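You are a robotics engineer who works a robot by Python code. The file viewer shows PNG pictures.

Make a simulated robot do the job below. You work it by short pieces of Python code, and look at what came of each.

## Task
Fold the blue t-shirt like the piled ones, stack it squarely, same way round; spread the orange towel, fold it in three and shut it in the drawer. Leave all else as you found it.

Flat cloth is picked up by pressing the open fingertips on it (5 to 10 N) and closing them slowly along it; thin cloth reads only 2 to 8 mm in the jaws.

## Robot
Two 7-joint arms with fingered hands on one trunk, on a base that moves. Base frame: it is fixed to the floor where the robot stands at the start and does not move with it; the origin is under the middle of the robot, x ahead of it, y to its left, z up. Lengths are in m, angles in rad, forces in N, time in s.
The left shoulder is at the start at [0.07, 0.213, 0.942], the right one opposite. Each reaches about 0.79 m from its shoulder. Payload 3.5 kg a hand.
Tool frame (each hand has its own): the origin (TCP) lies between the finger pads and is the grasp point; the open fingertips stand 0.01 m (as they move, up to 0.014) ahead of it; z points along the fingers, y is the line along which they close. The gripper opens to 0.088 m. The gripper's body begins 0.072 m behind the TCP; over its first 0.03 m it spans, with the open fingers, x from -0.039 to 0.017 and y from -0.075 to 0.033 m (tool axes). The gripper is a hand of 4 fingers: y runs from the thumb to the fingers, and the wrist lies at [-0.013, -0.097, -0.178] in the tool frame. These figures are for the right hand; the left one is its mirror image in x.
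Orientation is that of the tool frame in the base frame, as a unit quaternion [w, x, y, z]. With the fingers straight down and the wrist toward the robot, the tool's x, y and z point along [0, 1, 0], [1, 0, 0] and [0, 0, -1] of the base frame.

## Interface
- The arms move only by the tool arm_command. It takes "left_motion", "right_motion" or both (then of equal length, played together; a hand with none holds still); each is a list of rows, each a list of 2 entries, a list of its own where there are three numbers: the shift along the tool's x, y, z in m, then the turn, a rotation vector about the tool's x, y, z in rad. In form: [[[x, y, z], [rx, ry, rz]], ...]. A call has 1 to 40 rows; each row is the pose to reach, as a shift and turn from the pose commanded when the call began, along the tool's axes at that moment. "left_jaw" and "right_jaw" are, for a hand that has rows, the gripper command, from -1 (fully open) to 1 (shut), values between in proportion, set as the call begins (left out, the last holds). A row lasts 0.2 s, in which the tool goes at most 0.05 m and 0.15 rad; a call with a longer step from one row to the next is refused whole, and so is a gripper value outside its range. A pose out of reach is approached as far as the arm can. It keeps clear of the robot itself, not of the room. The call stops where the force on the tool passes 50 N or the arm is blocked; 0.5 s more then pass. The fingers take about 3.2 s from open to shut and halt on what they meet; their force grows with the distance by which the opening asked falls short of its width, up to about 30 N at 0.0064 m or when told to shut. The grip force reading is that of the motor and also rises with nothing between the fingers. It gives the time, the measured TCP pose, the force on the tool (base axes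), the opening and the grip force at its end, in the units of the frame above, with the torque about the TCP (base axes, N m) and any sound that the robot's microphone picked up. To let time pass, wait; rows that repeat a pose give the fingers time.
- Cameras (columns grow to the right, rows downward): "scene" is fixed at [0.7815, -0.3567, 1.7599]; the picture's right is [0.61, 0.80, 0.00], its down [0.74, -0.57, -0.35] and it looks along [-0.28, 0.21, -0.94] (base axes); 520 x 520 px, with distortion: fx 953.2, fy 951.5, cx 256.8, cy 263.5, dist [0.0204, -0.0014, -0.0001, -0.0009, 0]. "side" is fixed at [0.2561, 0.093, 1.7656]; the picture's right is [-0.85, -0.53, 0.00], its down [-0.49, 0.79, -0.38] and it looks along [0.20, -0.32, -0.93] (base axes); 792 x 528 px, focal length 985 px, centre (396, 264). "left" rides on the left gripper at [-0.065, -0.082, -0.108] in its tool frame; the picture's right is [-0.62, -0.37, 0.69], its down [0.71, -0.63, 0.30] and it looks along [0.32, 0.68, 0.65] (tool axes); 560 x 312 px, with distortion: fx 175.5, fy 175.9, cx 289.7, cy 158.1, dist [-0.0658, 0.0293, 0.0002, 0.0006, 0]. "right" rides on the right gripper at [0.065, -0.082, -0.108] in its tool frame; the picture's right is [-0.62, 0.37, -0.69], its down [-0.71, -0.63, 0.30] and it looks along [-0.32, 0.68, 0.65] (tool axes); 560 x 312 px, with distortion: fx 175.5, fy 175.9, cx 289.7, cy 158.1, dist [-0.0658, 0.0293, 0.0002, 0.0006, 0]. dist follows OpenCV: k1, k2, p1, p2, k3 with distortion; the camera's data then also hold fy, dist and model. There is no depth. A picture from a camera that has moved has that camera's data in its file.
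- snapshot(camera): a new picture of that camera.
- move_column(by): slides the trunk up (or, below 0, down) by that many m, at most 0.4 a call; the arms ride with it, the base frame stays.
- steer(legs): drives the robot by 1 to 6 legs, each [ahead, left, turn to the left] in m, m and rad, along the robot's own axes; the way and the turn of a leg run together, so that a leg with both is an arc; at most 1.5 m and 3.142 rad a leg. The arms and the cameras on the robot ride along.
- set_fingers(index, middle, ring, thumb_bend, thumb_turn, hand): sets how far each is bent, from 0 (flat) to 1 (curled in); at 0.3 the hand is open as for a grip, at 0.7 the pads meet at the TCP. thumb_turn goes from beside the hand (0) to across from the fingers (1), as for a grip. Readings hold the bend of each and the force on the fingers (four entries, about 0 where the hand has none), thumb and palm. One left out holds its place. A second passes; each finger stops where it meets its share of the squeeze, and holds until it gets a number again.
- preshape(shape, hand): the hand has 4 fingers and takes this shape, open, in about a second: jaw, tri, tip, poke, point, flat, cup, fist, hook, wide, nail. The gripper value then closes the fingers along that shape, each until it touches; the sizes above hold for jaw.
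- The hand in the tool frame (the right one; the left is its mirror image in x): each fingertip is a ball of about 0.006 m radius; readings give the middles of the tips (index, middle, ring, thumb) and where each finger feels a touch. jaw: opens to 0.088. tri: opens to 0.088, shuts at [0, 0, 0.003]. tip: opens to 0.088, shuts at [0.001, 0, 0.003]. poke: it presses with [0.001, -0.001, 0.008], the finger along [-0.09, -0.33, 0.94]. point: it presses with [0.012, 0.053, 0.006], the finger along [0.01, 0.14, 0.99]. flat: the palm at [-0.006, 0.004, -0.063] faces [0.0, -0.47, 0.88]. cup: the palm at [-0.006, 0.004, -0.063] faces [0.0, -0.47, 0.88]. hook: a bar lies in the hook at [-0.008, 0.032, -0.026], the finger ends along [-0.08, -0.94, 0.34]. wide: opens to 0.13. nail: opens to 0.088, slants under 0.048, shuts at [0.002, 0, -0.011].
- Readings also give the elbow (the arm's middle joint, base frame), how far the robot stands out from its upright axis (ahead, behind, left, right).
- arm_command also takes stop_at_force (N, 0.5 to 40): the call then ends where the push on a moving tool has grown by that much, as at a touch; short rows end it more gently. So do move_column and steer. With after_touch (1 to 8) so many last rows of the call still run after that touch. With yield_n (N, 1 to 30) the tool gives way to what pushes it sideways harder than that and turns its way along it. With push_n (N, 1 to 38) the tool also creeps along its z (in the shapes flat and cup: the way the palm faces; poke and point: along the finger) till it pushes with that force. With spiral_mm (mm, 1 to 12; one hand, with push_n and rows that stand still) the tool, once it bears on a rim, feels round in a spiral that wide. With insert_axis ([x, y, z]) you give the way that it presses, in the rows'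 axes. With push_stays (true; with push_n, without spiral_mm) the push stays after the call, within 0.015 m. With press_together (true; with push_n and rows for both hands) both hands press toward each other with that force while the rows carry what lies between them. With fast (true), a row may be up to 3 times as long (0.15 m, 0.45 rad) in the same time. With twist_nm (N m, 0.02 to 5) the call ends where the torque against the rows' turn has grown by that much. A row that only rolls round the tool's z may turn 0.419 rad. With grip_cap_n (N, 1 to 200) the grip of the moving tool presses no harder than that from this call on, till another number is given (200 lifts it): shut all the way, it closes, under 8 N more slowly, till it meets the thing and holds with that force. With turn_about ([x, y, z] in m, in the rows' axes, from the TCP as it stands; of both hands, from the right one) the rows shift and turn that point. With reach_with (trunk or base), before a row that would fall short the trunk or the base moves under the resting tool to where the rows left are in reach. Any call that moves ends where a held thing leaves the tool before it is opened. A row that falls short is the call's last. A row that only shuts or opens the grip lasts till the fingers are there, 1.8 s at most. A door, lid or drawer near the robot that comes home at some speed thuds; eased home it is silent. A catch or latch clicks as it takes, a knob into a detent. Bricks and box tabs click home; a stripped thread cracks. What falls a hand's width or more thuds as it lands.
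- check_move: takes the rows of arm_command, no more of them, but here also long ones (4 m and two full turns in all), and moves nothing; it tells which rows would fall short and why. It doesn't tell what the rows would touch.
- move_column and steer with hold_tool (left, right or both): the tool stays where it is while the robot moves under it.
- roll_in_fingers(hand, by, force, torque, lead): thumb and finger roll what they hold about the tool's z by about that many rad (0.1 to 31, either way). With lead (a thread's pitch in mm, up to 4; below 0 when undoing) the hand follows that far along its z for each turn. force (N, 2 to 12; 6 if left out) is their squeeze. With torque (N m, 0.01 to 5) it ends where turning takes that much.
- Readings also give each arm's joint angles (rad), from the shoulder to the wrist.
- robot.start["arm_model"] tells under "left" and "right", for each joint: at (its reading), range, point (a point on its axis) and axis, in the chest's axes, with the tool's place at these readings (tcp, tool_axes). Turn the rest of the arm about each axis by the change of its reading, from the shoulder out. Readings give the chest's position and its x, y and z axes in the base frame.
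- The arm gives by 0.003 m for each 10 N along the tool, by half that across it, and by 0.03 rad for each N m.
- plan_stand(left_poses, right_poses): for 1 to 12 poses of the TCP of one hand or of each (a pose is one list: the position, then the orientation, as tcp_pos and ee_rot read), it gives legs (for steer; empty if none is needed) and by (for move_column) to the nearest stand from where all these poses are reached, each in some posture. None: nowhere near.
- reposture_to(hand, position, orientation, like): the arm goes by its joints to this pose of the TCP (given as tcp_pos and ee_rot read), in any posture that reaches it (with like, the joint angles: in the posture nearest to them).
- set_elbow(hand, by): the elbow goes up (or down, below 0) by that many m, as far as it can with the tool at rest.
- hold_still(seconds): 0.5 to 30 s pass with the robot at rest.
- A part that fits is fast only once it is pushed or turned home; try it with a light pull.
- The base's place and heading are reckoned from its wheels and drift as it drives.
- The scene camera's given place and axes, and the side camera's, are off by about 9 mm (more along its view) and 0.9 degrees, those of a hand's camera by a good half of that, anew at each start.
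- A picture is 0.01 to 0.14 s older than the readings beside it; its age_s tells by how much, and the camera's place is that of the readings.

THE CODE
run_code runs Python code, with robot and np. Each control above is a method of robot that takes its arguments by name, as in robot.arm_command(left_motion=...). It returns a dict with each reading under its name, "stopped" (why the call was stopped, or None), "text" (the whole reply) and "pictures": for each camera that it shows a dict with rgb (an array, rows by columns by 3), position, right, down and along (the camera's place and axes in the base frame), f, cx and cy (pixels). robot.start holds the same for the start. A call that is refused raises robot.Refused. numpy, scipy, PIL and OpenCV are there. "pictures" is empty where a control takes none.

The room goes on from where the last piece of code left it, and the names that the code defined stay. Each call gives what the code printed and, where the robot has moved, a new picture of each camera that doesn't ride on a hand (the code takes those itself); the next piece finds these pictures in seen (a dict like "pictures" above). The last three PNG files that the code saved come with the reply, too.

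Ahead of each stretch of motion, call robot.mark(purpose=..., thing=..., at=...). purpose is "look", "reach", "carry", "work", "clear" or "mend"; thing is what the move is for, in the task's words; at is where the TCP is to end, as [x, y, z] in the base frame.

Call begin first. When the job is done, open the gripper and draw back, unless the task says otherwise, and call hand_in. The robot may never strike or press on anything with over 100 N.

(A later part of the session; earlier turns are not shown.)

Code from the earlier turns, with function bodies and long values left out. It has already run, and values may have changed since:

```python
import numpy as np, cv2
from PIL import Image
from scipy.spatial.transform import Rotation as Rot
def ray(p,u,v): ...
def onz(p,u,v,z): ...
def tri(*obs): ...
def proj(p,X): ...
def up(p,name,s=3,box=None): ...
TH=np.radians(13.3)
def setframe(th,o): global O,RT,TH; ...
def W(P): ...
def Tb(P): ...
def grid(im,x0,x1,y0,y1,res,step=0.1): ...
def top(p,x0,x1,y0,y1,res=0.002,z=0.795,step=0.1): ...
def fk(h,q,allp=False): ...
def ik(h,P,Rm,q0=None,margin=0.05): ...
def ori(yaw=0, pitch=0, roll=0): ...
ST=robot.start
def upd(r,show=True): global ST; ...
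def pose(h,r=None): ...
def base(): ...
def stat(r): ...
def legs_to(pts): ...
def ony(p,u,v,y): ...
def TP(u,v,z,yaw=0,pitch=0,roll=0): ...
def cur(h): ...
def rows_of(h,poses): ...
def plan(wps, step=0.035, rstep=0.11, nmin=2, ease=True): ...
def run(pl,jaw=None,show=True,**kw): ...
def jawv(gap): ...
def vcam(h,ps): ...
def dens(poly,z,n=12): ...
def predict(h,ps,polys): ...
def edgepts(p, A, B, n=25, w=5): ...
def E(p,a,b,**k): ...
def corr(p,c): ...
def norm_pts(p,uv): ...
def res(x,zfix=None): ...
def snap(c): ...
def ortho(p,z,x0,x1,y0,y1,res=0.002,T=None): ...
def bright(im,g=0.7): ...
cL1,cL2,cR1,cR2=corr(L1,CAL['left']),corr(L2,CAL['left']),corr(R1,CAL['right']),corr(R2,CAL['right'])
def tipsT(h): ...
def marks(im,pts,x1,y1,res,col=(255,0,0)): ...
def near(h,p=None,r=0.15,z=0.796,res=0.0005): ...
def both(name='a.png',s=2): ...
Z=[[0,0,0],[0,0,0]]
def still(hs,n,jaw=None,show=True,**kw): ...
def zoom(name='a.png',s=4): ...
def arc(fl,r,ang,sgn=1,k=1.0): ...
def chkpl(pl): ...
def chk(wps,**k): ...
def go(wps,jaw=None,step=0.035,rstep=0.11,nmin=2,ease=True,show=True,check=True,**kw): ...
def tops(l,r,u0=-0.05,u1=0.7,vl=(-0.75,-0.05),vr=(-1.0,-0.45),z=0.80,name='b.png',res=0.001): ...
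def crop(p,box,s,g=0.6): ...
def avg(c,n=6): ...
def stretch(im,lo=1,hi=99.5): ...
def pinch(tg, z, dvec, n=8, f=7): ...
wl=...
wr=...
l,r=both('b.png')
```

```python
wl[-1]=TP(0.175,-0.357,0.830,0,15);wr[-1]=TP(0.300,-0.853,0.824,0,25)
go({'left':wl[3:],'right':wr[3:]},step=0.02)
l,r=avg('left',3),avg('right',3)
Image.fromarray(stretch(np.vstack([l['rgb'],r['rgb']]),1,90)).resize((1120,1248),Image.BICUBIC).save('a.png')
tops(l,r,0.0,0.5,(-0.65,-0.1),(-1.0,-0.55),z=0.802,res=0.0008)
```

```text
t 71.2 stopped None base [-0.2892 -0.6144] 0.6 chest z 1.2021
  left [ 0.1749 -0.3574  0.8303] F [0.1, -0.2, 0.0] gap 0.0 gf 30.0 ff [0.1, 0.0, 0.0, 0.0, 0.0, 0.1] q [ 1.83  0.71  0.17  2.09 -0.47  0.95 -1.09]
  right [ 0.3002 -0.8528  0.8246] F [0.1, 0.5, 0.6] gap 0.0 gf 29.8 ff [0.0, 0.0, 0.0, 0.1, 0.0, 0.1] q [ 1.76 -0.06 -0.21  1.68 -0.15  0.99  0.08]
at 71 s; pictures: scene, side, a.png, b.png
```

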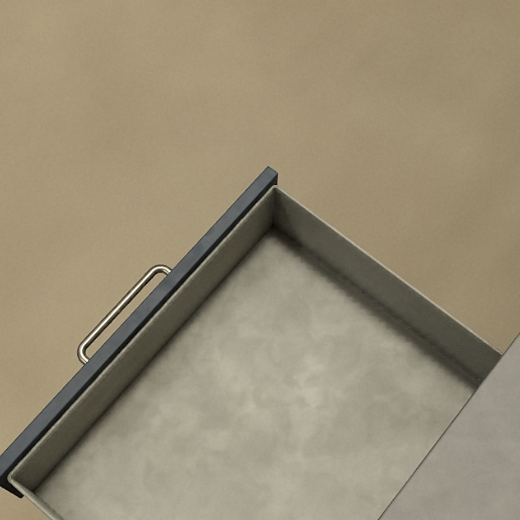

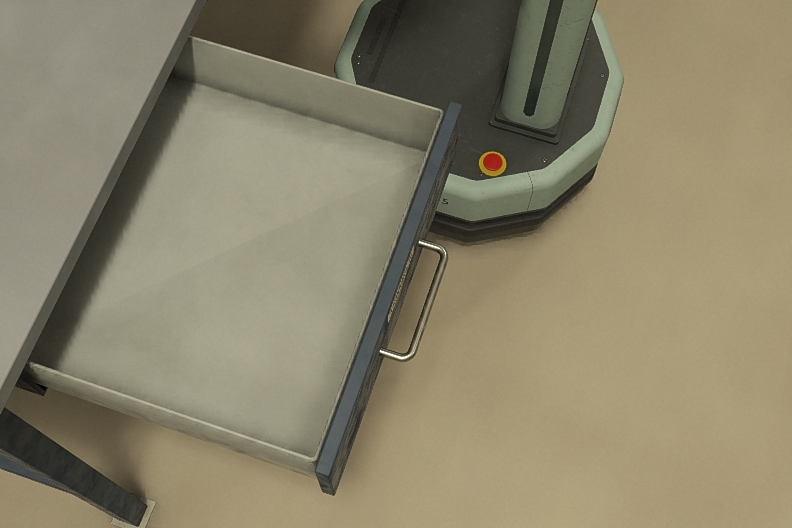

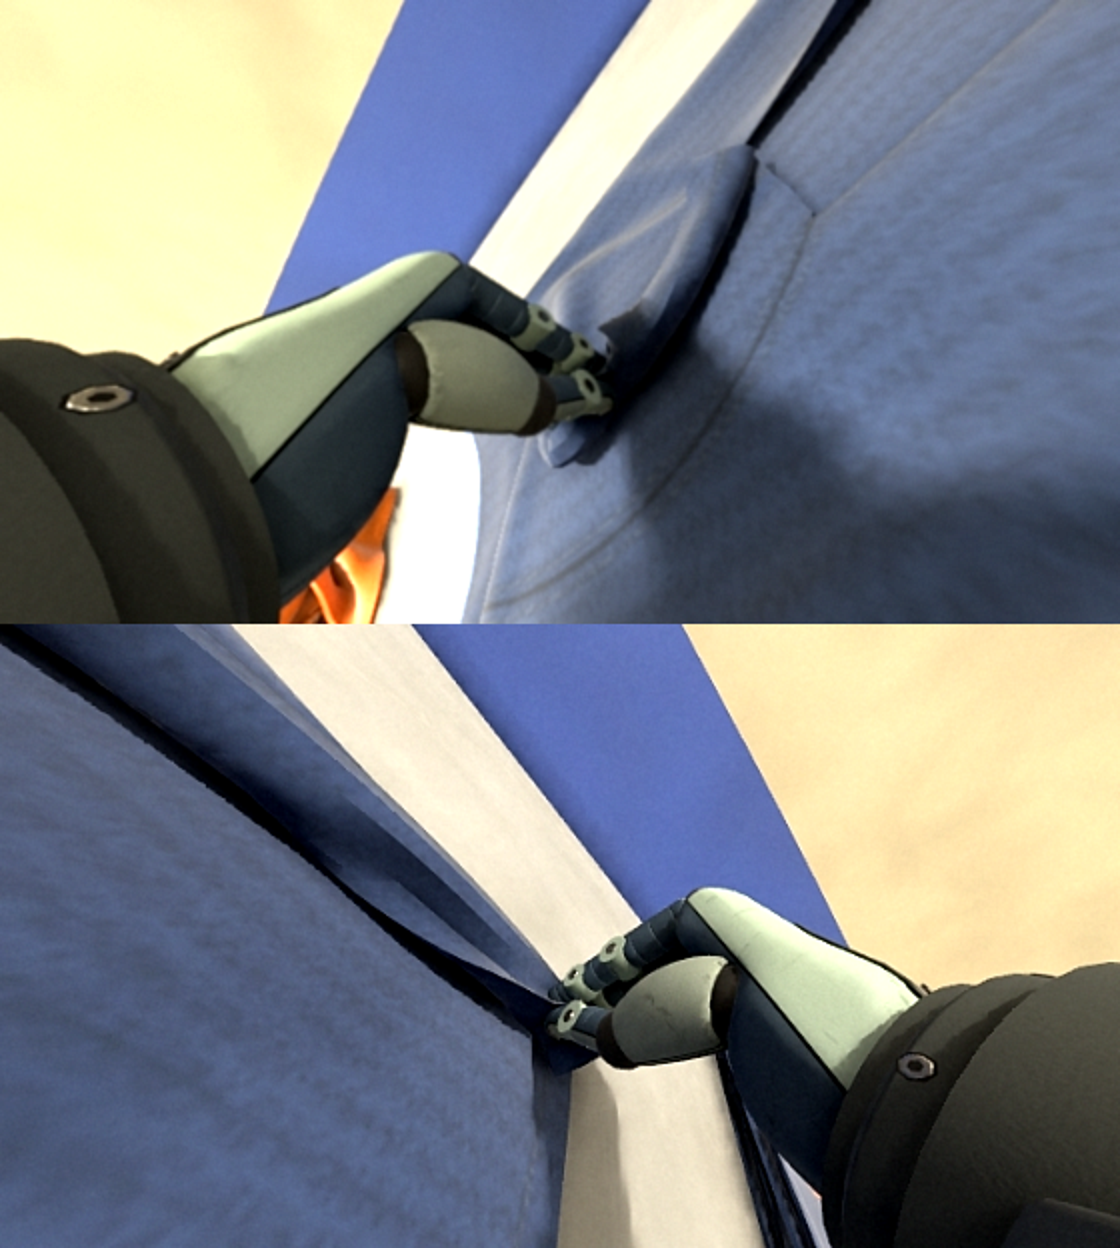

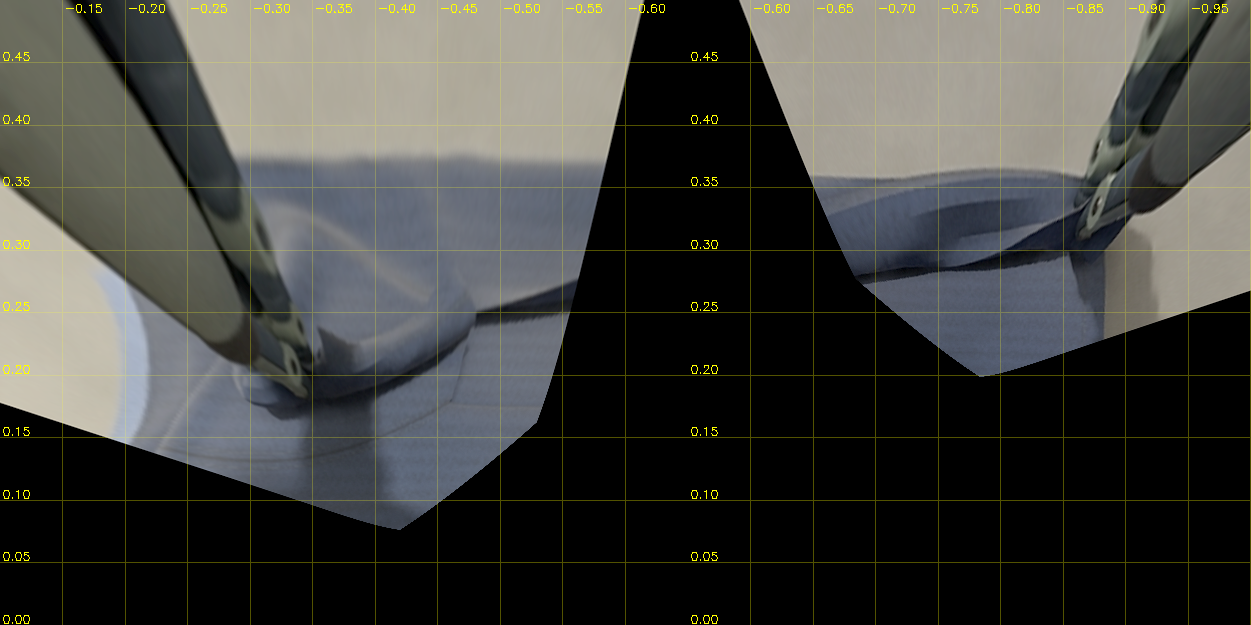

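```python
go({'left':[TP(0.162,-0.357,0.829,0,15)],'right':[TP(0.286,-0.853,0.823,0,25)]},step=0.008,show=False)
robot.mark(purpose='clear',thing='blue t-shirt',at=W([0.17,-0.35,0.92]).tolist())
go({'left':[TP(0.152,-0.357,0.829,0,12),TP(0.138,-0.357,0.829,0,5)],'right':[TP(0.276,-0.853,0.823,0,20),TP(0.262,-0.853,0.823,0,8)]},jaw={'left':jawv(0.04),'right':jawv(0.04)},nmin=9,ease=False)
go({'left':[TP(0.125,-0.357,0.85,0,0),TP(0.16,-0.345,0.94,0,0)],'right':[TP(0.25,-0.853,0.845,0,0),TP(0.26,-0.875,0.93,0,0)]},step=0.028)
def look(u=(0.0,0.5),vl=(-0.65,-0.1),vr=(-1.0,-0.55),z=0.803,res=0.0008,hi=90):
    l,r=avg('left',4),avg('right',4)
    Image.fromarray(np.vstack([stretch(l['rgb'],1,hi),stretch(r['rgb'],1,hi)])).resize((1120,1248),Image.BICUBIC).save('a.png')
    tops(l,r,*u,vl,vr,z=z,res=res);return l,r
l,r=look()
```

```text
t 74.3 stopped None base [-0.2892 -0.6144] 0.6 chest z 1.2012
  left [ 0.1382 -0.357   0.8291] F [0.1, 0.0, 0.3] gap 0.0403 gf 0.1 ff [0.0, 0.1, 0.0, 0.1, 0.0, 0.1] q [ 1.96  0.73  0.18  2.18 -0.1   0.86 -0.83]
  right [ 0.2615 -0.853   0.8232] F [0.3, 0.3, 0.1] gap 0.0397 gf 0.1 ff [0.0, 0.1, 0.0, 0.0, 0.0, 0.0] q [ 1.89 -0.1  -0.27  1.77 -0.24  0.66  0.07]
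t 76.7 stopped None base [-0.2892 -0.6144] 0.6 chest z 1.2009
  left [ 0.1591 -0.3458  0.9401] F [-0.3, 0.1, 0.2] gap 0.0403 gf 0.2 ff [0.0, 0.0, 0.0, 0.1, 0.1, 0.0] q [ 2.46  0.67  0.16  2.27  0.34  0.48 -0.47]
  right [ 0.2591 -0.8752  0.9296] F [-0.2, 0.2, 0.2] gap 0.0397 gf 0.1 ff [0.1, 0.1, 0.0, 0.0, 0.0, 0.1] q [ 2.23 -0.09 -0.36  1.88 -0.37  0.29 -0.01]
at 77 s; pictures: scene, side, a.png, b.png
```

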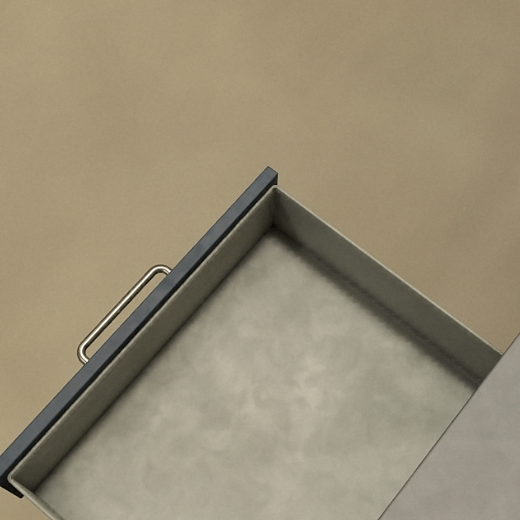

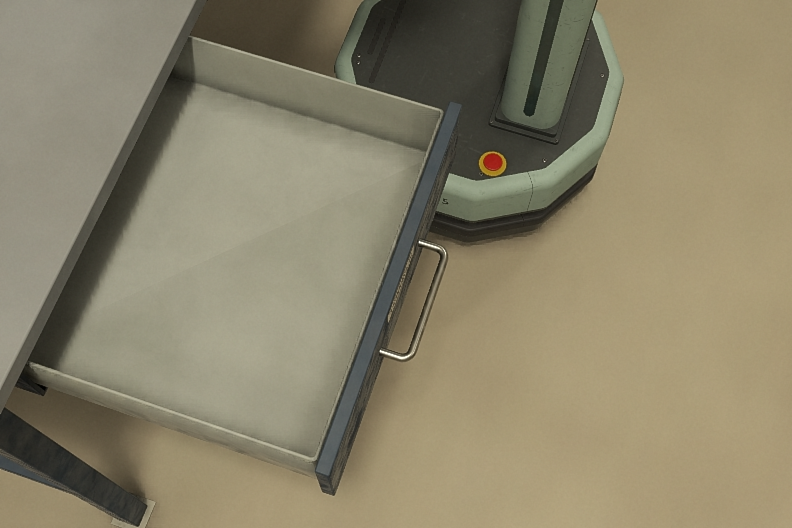

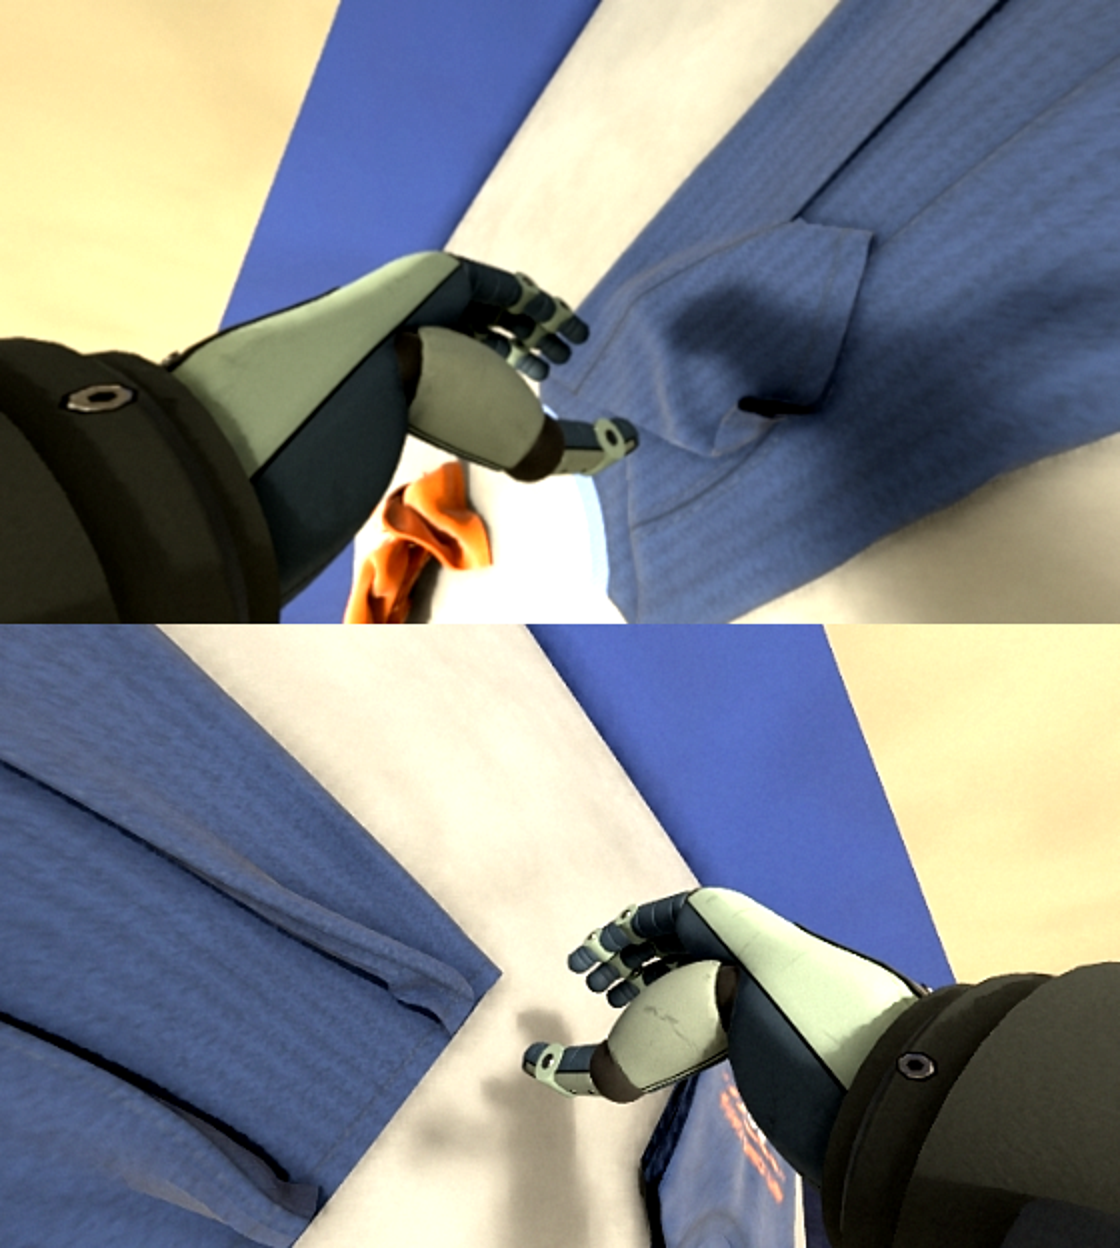

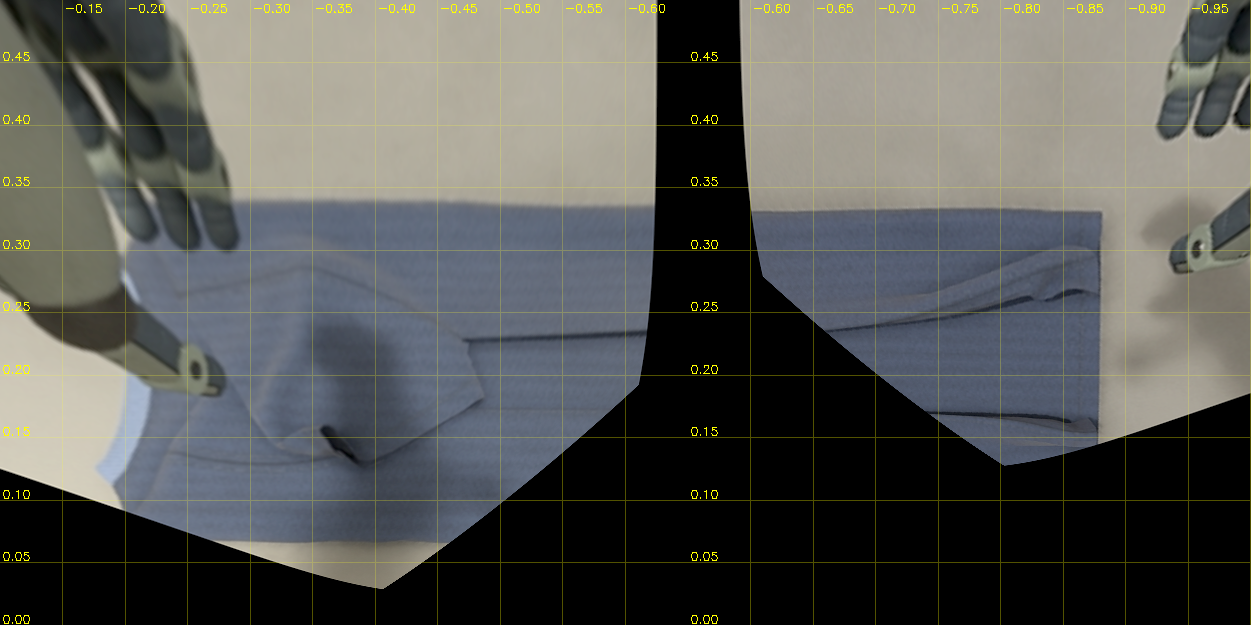

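```python
robot.mark(purpose='work',thing='blue t-shirt',at=W([0.21,-0.853,0.815]).tolist())
go({'left':[TP(0.165,-0.355,0.845)],'right':[TP(0.295,-0.853,0.84)]},show=False)
go({'left':[TP(0.160,-0.355,0.823),TP(0.145,-0.355,0.8205),TP(0.078,-0.355,0.8195)],'right':[TP(0.292,-0.853,0.817),TP(0.278,-0.853,0.8145),TP(0.21,-0.853,0.8135)]},step=0.012)
robot.mark(purpose='reach',thing='blue t-shirt',at=W([0.2,-0.86,0.95]).tolist())
go({'left':[TP(0.076,-0.356,0.85),TP(0.14,-0.40,0.95,0,0)],'right':[TP(0.208,-0.853,0.845),TP(0.20,-0.89,0.95,0,0)]},step=0.028)
l,r=look()
```

```text
t 81.2 stopped None base [-0.2892 -0.6144] 0.6 chest z 1.2007
  left [ 0.0779 -0.3552  0.8193] F [-0.5, 0.0, 0.2] gap 0.0403 gf 0.0 ff [0.0, 0.0, 0.0, 0.0, 0.0, 0.0] q [ 1.95  0.77  0.09  2.31 -0.17  0.92 -0.91]
  right [ 0.2108 -0.8528  0.8141] F [0.1, 0.6, 0.6] gap 0.0398 gf 0.1 ff [0.1, 0.0, 0.0, 0.1, 0.1, 0.1] q [ 1.92 -0.11 -0.28  1.89 -0.28  0.6   0.04]
t 83.2 stopped None base [-0.2892 -0.6144] 0.6 chest z 1.2011
  left [ 0.1402 -0.4001  0.9502] F [-0.3, -0.1, 0.0] gap 0.0403 gf 0.0 ff [0.1, 0.0, 0.1, 0.0, 0.1, 0.0] q [ 2.46  0.38  0.21  2.38  0.34  0.54 -0.15]
  right [ 0.1987 -0.8898  0.95  ] F [0.0, 0.3, 0.3] gap 0.0405 gf 0.2 ff [0.0, 0.0, 0.1, 0.0, 0.0, 0.0] q [ 2.35 -0.08 -0.44  2.14 -0.48  0.38 -0.15]
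at 83 s; pictures: scene, side, a.png, b.png
```

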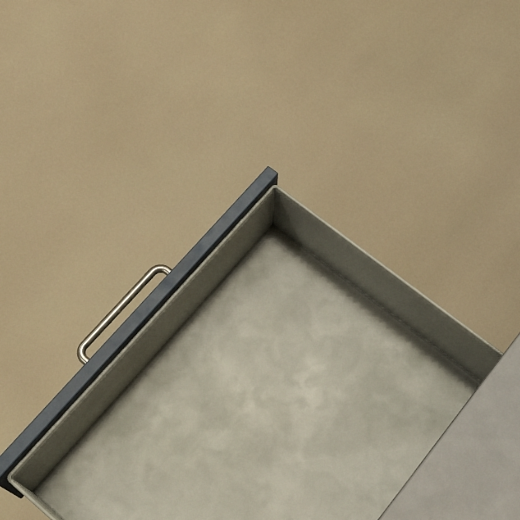

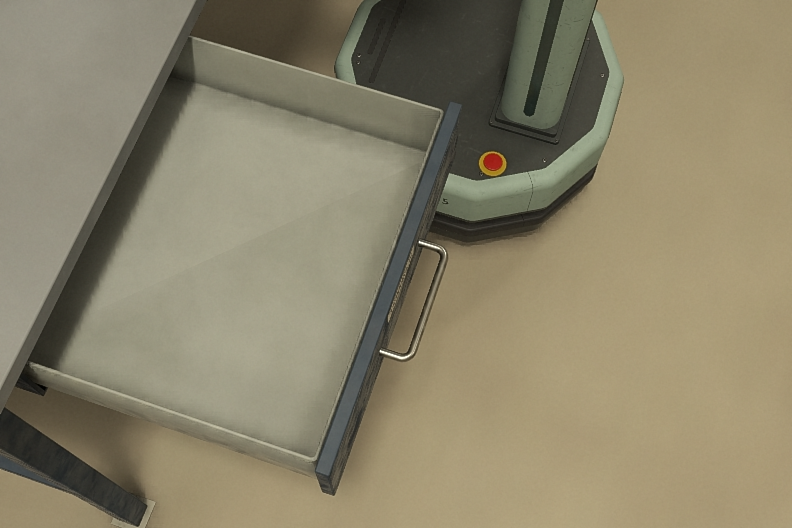

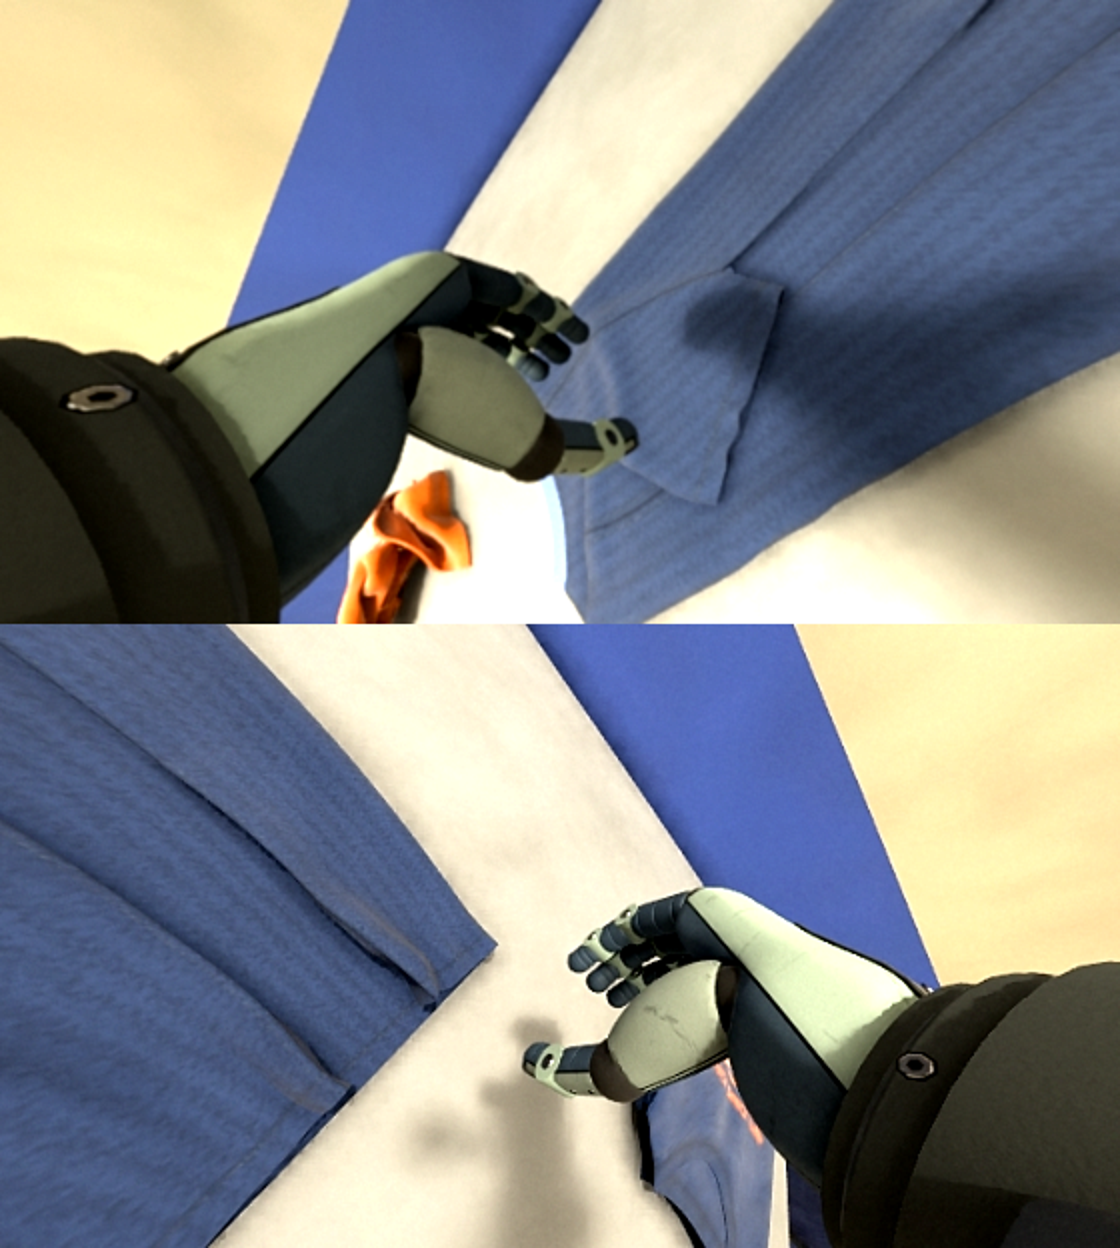

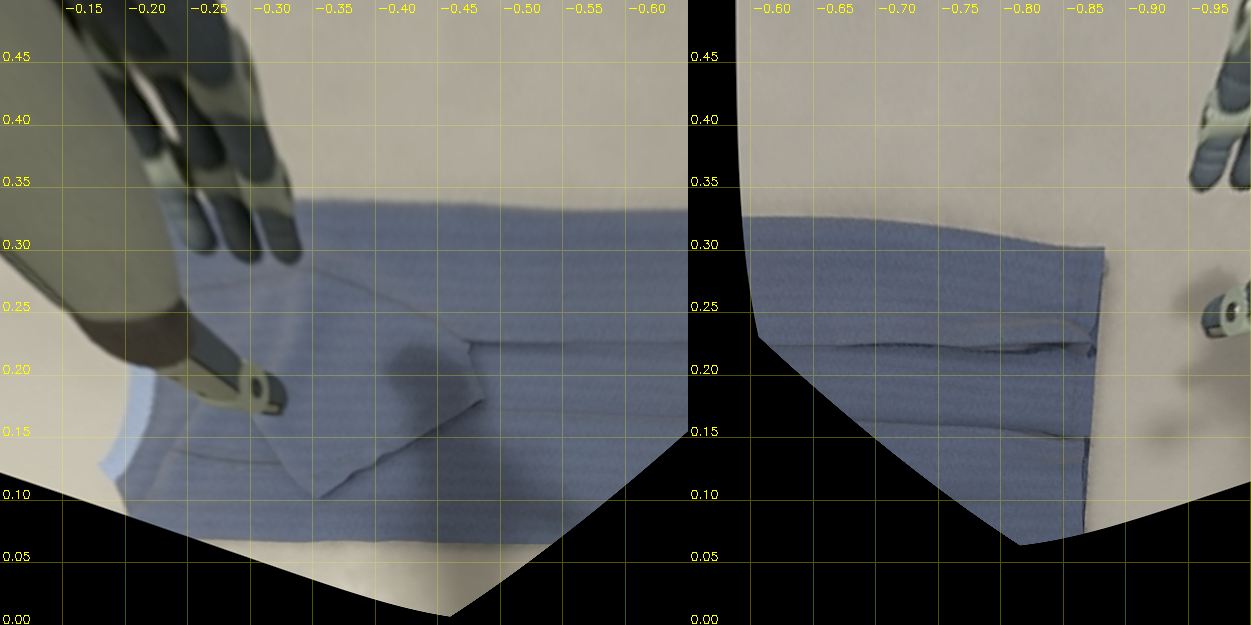

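```python
def to_robot(ps,stand,ch=None):
    # pose (base frame) -> chest frame of a robot standing at stand=(u,v,heading deg)
    P,R=ps;Rb=Rot.from_euler('z',TH+np.radians(stand[2])).as_matrix();c=W([stand[0],stand[1],ch or ST['chest position'][2]])
    return Rb.T@(P-c),Rb.T@R
def emul(ps,stand):
    p,a=base();P,R=to_robot(ps,stand);Rb=Rot.from_euler('z',TH+a).as_matrix()
    return Rb@P+W([p[0],p[1],ST['chest position'][2]]),Rb@R
def chk_at(wps,stand,**k):
    pl=plan({h:[emul(p,stand) for p in wps[h]] for h in wps},**k);return len(next(iter(pl.values()))),chkpl(pl)
for H,ur,yl,yr in[(45,-0.27,60,90),(55,-0.22,65,90),(60,-0.2,70,90),(35,-0.3,55,90)]:
  for v0,v1 in[(-1.08,-0.70),(-1.15,-0.68),(-1.0,-0.66)]:
    a={'left':[TP(0.085,-0.845,0.90,yl),TP(0.085,-0.845,0.812,yl),TP(0.095,-0.70,0.99,yl)],'right':[TP(0.268,-0.855,0.90,yr),TP(0.268,-0.855,0.812,yr),TP(0.28,-0.70,0.99,yr)]}
    vm=-0.70+(v1-v0)
    b={'left':[TP(0.10,vm,0.99,yl),TP(0.11,-0.24,0.83,yl),TP(0.11,-0.22,0.82,yl)],'right':[TP(0.285,vm,0.99,yr),TP(0.295,-0.24,0.83,yr),TP(0.295,-0.22,0.82,yr)]}
    print(H,ur,v0,v1,'\n   ',chk_at(a,(ur,v0,H))[1][:170],'\n   ',chk_at(b,(ur,v1,H))[1][:170])
```

```text
45 -0.27 -1.08 -0.7 
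    every row is in reach 
    right hand would fall short: row 13, 14, 15, 16 (row 13: the arm is stretched; short by 0.01 m and 0.0 rad; no clear posture reaches the last pose from here; it does with
45 -0.27 -1.15 -0.68 
    every row is in reach 
    right hand would fall short: row 14, 15, 16, 17 (row 14: the arm is stretched; short by 0.039 m and 0.0 rad; no clear posture reaches the last pose from here; it does wit
45 -0.27 -1.0 -0.66 
    left hand would fall short: row 8, 9, 10, 11, 12, 13, 14, 15, 16, 17, 18, 19 (row 8: the arm would meet the robot's body; short by 0.009 m and 0.0 rad; another posture of 
    right hand would fall short: row 16, 17 (row 16: the arm is stretched; short by 0.012 m and 0.0 rad; the last pose is in reach with the trunk moved by -0.1 m; with reach_
55 -0.22 -1.08 -0.7 
    left hand would fall short: row 9, 10, 11, 12, 13, 14, 15, 16, 17 (row 9: the arm would meet the robot's body; short by 0.009 m and 0.0 rad; another posture of the arm re 
    every row is in reach
55 -0.22 -1.15 -0.68 
    every row is in reach 
    every row is in reach
55 -0.22 -1.0 -0.66 
    left hand would fall short: row 8, 9, 10, 11, 12, 13, 14, 15, 16, 17, 18, 19, 20, 21, 22 (row 8: the arm would meet the robot's body; short by 0.033 m and 0.017 rad; anot 
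    every row is in reach
60 -0.2 -1.08 -0.7 
    left hand would fall short: row 9, 10, 11, 12, 13, 14, 15, 16, 17, 18, 19 (row 9: the arm would meet the robot's body; short by 0.025 m and 0.017 rad; another posture of  
    every row is in reach
60 -0.2 -1.15 -0.68 
    every row is in reach 
    every row is in reach
60 -0.2 -1.0 -0.66 
    left hand would fall short: row 8, 9, 10, 11, 12, 13, 14, 15, 16, 17, 18, 19, 20, 21, 22, 23, 24, 25 (row 8: the arm would meet the robot's body; short by 0.034 m and 0.0 
    left hand would fall short: row 10, 11 (row 10: the arm would meet the robot's body; short by 0.009 m and 0.017 rad; another posture of the arm reaches the last pose; wit
35 -0.3 -1.08 -0.7 
    every row is in reach 
    right hand would fall short: row 12, 13, 14, 15, 16, 17, 18 (row 12: the arm is stretched; short by 0.024 m and 0.0 rad; no clear posture reaches the last pose from here;
35 -0.3 -1.15 -0.68 
    right hand would fall short: row 19, 20, 21, 22 (row 19: the arm is stretched; short by 0.024 m and 0.0 rad; no clear posture reaches the last pose from here; it does wit 
    right hand would fall short: row 11, 12, 13, 14, 15, 16, 17, 18, 19, 20 (row 11: the arm is stretched; short by 0.02 m and 0.087 rad; no clear posture reaches the last po
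35 -0.3 -1.0 -0.66 
    left hand would fall short: row 9, 10, 11, 12, 13, 14, 15 (row 9: the arm would meet the robot's body; short by 0.009 m and 0.017 rad; another posture of the arm reaches  
    right hand would fall short: row 14, 15, 16, 17, 18 (row 14: the arm is stretched; short by 0.02 m and 0.0 rad; no clear posture reaches the last pose from here; it does
at 83 s; pictures: scene, side
```

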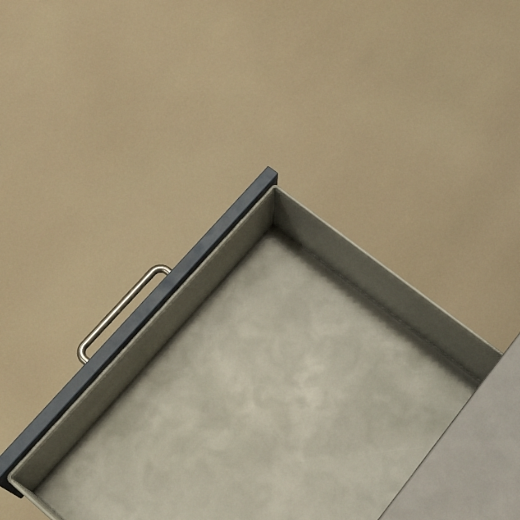

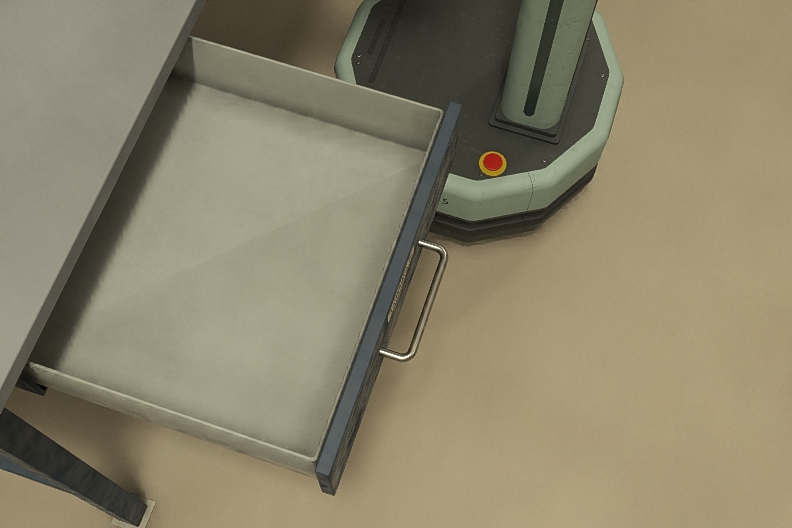

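```python
print('table foot',Tb(onz(cR1,219,268,0.02)),Tb(onz(cR1,270,288,0.02)))
ur,H=-0.20,58
a={'left':[TP(0.085,-0.845,0.90,70),TP(0.085,-0.845,0.812,70),TP(0.10,-0.73,0.975,70)],'right':[TP(0.268,-0.855,0.90,90),TP(0.268,-0.855,0.812,90),TP(0.283,-0.74,0.975,90)]}
b={'left':[TP(0.10,-0.34,0.975,70),TP(0.11,-0.26,0.83,70),TP(0.11,-0.20,0.82,70)],'right':[TP(0.283,-0.35,0.975,90),TP(0.295,-0.265,0.83,90),TP(0.30,-0.20,0.82,90)]}
for v0 in(-1.14,-1.11):
    print(v0,chk_at(a,(ur,v0,H)),chk_at(b,(ur,v0+0.39,H)),chk_at(b,(ur,v0+0.42,H)))
```

```text
table foot [ 0.0423 -1.4792  0.02  ] [ 0.1182 -1.9141  0.02  ]
-1.14 (20, 'every row is in reach') (17, 'right hand would fall short: row 16, 17 (row 16: the arm is stretched; short by 0.011 m and 0.0 rad; the last pose is in reach with the trunk moved by -0.15 m; with reach_with the robot looks for a place from which the rows are in reach)') (17, 'right hand would fall short: row 17 (row 17: the arm is stretched; short by 0.007 m and 0.0 rad; the last pose is in reach with the trunk moved by -0.05 m; with reach_with the robot looks for a place from which the rows are in reach)')
-1.11 (21, "left hand would fall short: row 9, 10, 11, 12, 13, 14, 15, 16 (row 9: the arm would meet the robot's body; short by 0.008 m and 0.0 rad; another posture of the arm reaches the last pose; with reach_with the robot looks for a place from which the rows are in reach)") (17, 'right hand would fall short: row 17 (row 17: the arm is stretched; short by 0.007 m and 0.0 rad; the last pose is in reach with the trunk moved by -0.05 m; with reach_with the robot looks for a place from which the rows are in reach)') (17, 'every row is in reach')
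at 83 s; pictures: scene, side
```

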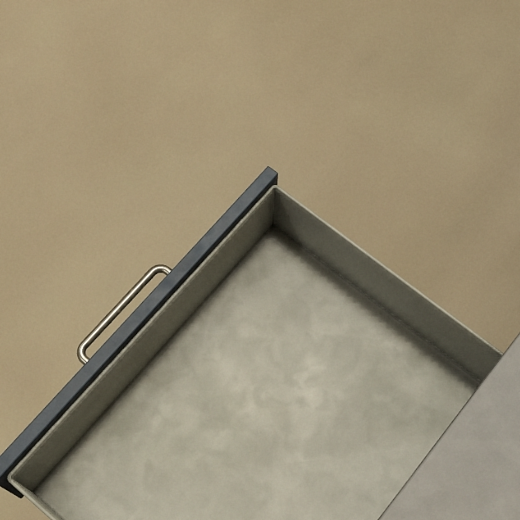

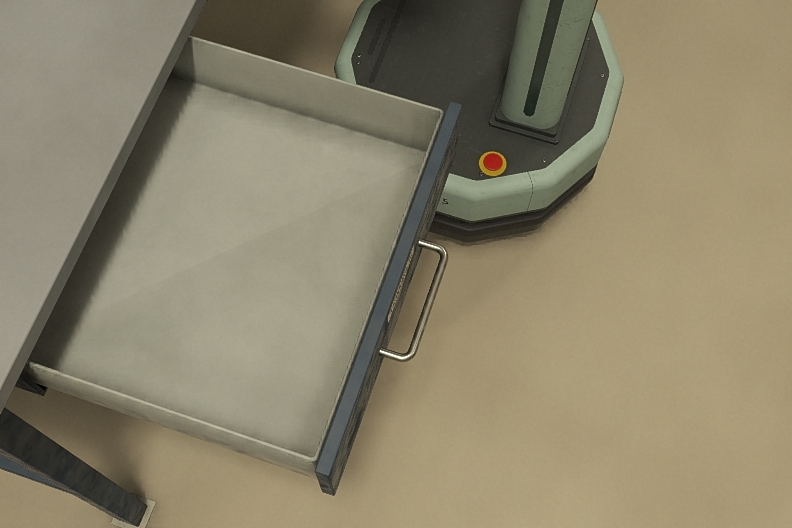

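```python
robot.mark(purpose='reach',thing='blue t-shirt',at=W([0.268,-0.855,0.81]).tolist())
upd(robot.steer(legs=legs_to([(-0.20,-1.14,58)])))
go({'left':[TP(0.085,-0.85,0.90,70)],'right':[TP(0.268,-0.86,0.90,90)]},jaw={'left':jawv(0.038),'right':jawv(0.038)})
l,r=look((-0.05,0.45),(-1.0,-0.4),(-1.0,-0.4),res=0.001)
```

```text
t 86.6 stopped None base [-0.2071 -1.1501] 55.5 chest z 1.2013
  left [-0.138  -0.6706  0.9496] F [-0.3, 0.0, 0.1] gap 0.0403 gf 0.0 ff [0.0, 0.1, 0.1, 0.0, 0.0, 0.1] q [ 2.46  0.38  0.21  2.38  0.34  0.54 -0.15]
  right [ 0.2969 -0.9041  0.9501] F [-0.2, -0.2, 0.3] gap 0.0405 gf 0.1 ff [0.0, 0.0, 0.0, 0.1, 0.0, 0.0] q [ 2.35 -0.08 -0.44  2.14 -0.47  0.38 -0.15]
t 91.1 stopped None base [-0.2071 -1.1502] 55.5 chest z 1.2015
  left [ 0.0849 -0.8517  0.8997] F [-0.3, -0.2, -0.2] gap 0.0381 gf 0.1 ff [0.0, 0.0, 0.1, 0.1, 0.0, 0.0] q [ 1.86 -0.39  1.09  1.7   1.4   0.27  0.79]
  right [ 0.2683 -0.8604  0.8993] F [0.0, 0.3, 0.1] gap 0.0386 gf 0.0 ff [0.0, 0.0, 0.1, 0.0, 0.1, 0.0] q [ 2.13  0.03 -0.41  1.86 -0.78  0.2  -0.74]
at 91 s; pictures: scene, side, a.png, b.png
```

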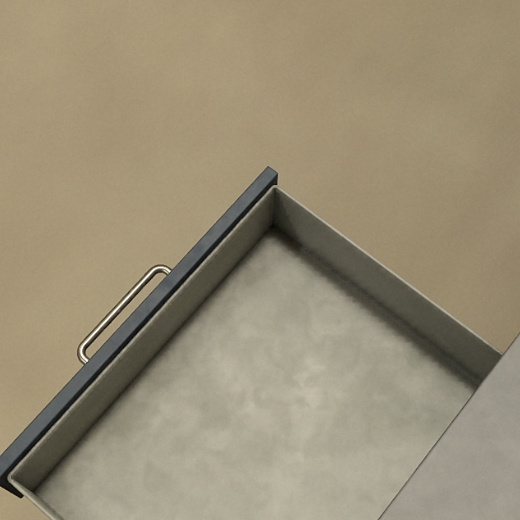

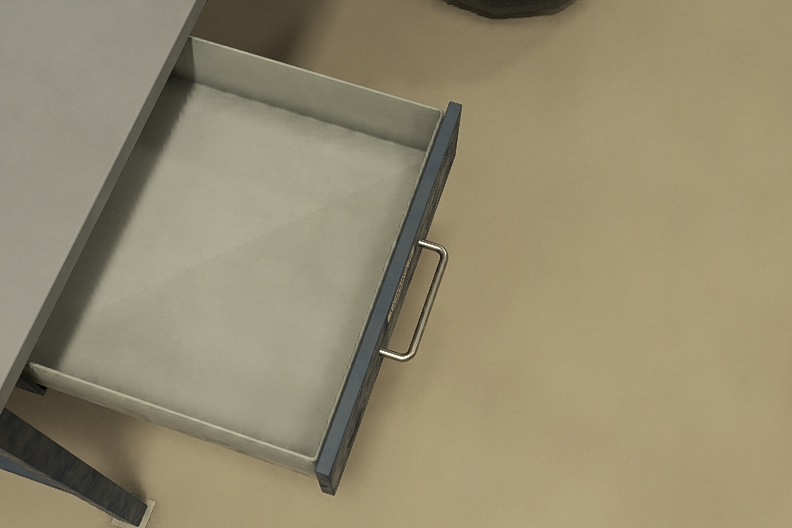

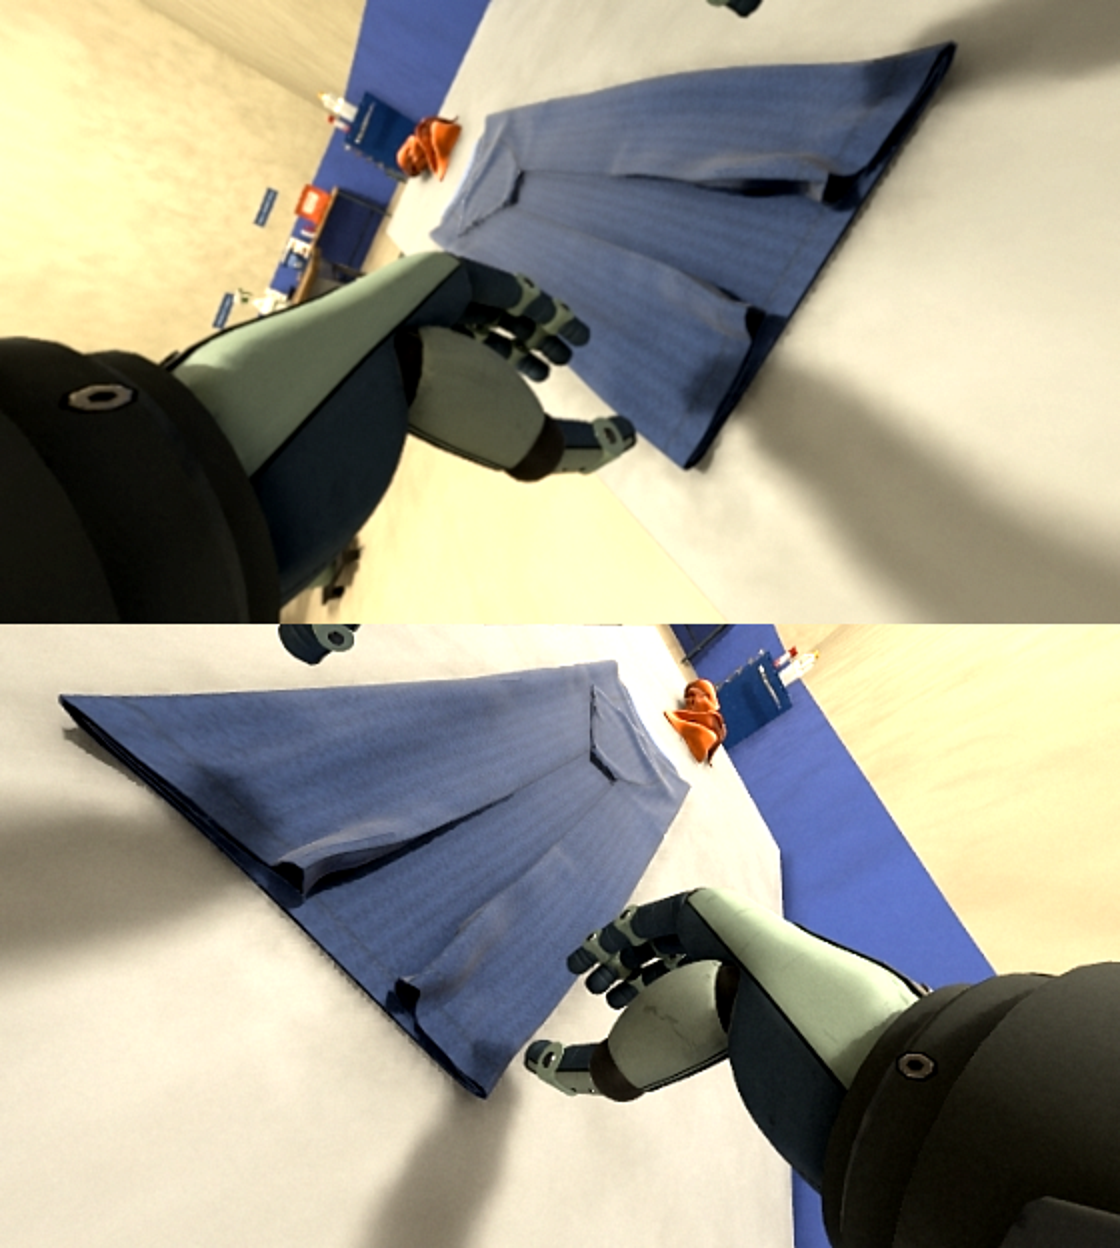

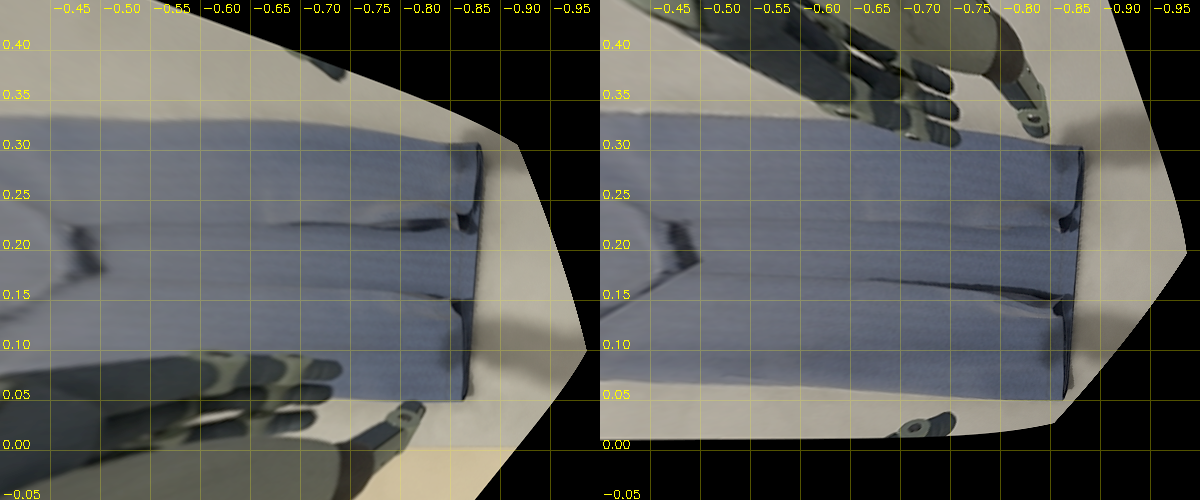

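```python
go({'left':[TP(0.092,-0.839,0.84,70),TP(0.092,-0.839,0.816,70)],'right':[TP(0.268,-0.851,0.838,90),TP(0.268,-0.851,0.814,90)]},step=0.022,show=False)
def pinch(hs,dvec,n=8,f=7,extra=4):
    still(hs,5,push_n=f)
    a={}
    for h in hs:
        P,R=pose(h);d=R.T@(RT@np.array([*dvec[h],0.]));d[2]=0
        a[h+'_motion']=[[(d*min(1,(i+1)/n)).tolist(),[0,0,0]] for i in range(n+extra)];a[h+'_jaw']=1
    return upd(robot.arm_command(**a,push_n=f))
pinch(['left','right'],{'left':(0.005,0.015),'right':(0,0.016)})
zoom();print(ST['left_fingertips'],ST['right_fingertips'])
```

```text
t 94.1 stopped None base [-0.2071 -1.1502] 55.5 chest z 1.202
  left [ 0.0927 -0.8379  0.8136] F [-0.4, -0.4, 7.8] gap 0.0362 gf 0.1 ff [0.0, 0.0, 0.0, 0.0, 0.1, 0.0] q [ 1.58 -0.4   0.94  1.47  1.31  0.47  0.65]
  right [ 0.2682 -0.8507  0.8115] F [-0.7, 0.0, 7.7] gap 0.036 gf 0.0 ff [0.1, 0.0, 0.1, 0.0, 0.0, 0.0] q [ 1.85  0.07 -0.33  1.66 -0.72  0.31 -0.72]
t 97.0 stopped None base [-0.2071 -1.1502] 55.5 chest z 1.202
  left [ 0.0973 -0.8234  0.8142] F [0.3, -1.2, 6.6] gap 0.0 gf 29.7 ff [0.0, 0.0, 0.1, 0.0, 0.0, 0.0] q [ 1.59 -0.38  0.92  1.44  1.27  0.47  0.6 ]
  right [ 0.2679 -0.8349  0.8116] F [0.0, -0.9, 8.4] gap 0.0 gf 30.2 ff [0.0, 0.1, 0.0, 0.0, 0.0, 0.1] q [ 1.84  0.05 -0.31  1.61 -0.69  0.28 -0.68]
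[[-0.0052, 0.0021, 0.0035], [0.01, 0.0008, 0.0036], [0.0234, -0.0008, -0.0002], [-0.0001, -0.0093, 0.0026]] [[0.0051, 0.0022, 0.0034], [-0.0095, 0.0022, 0.0029], [-0.0246, 0.0008, 0.0007], [0.0011, -0.0121, 0.0031]]
at 97 s; pictures: scene, side, a.png
```

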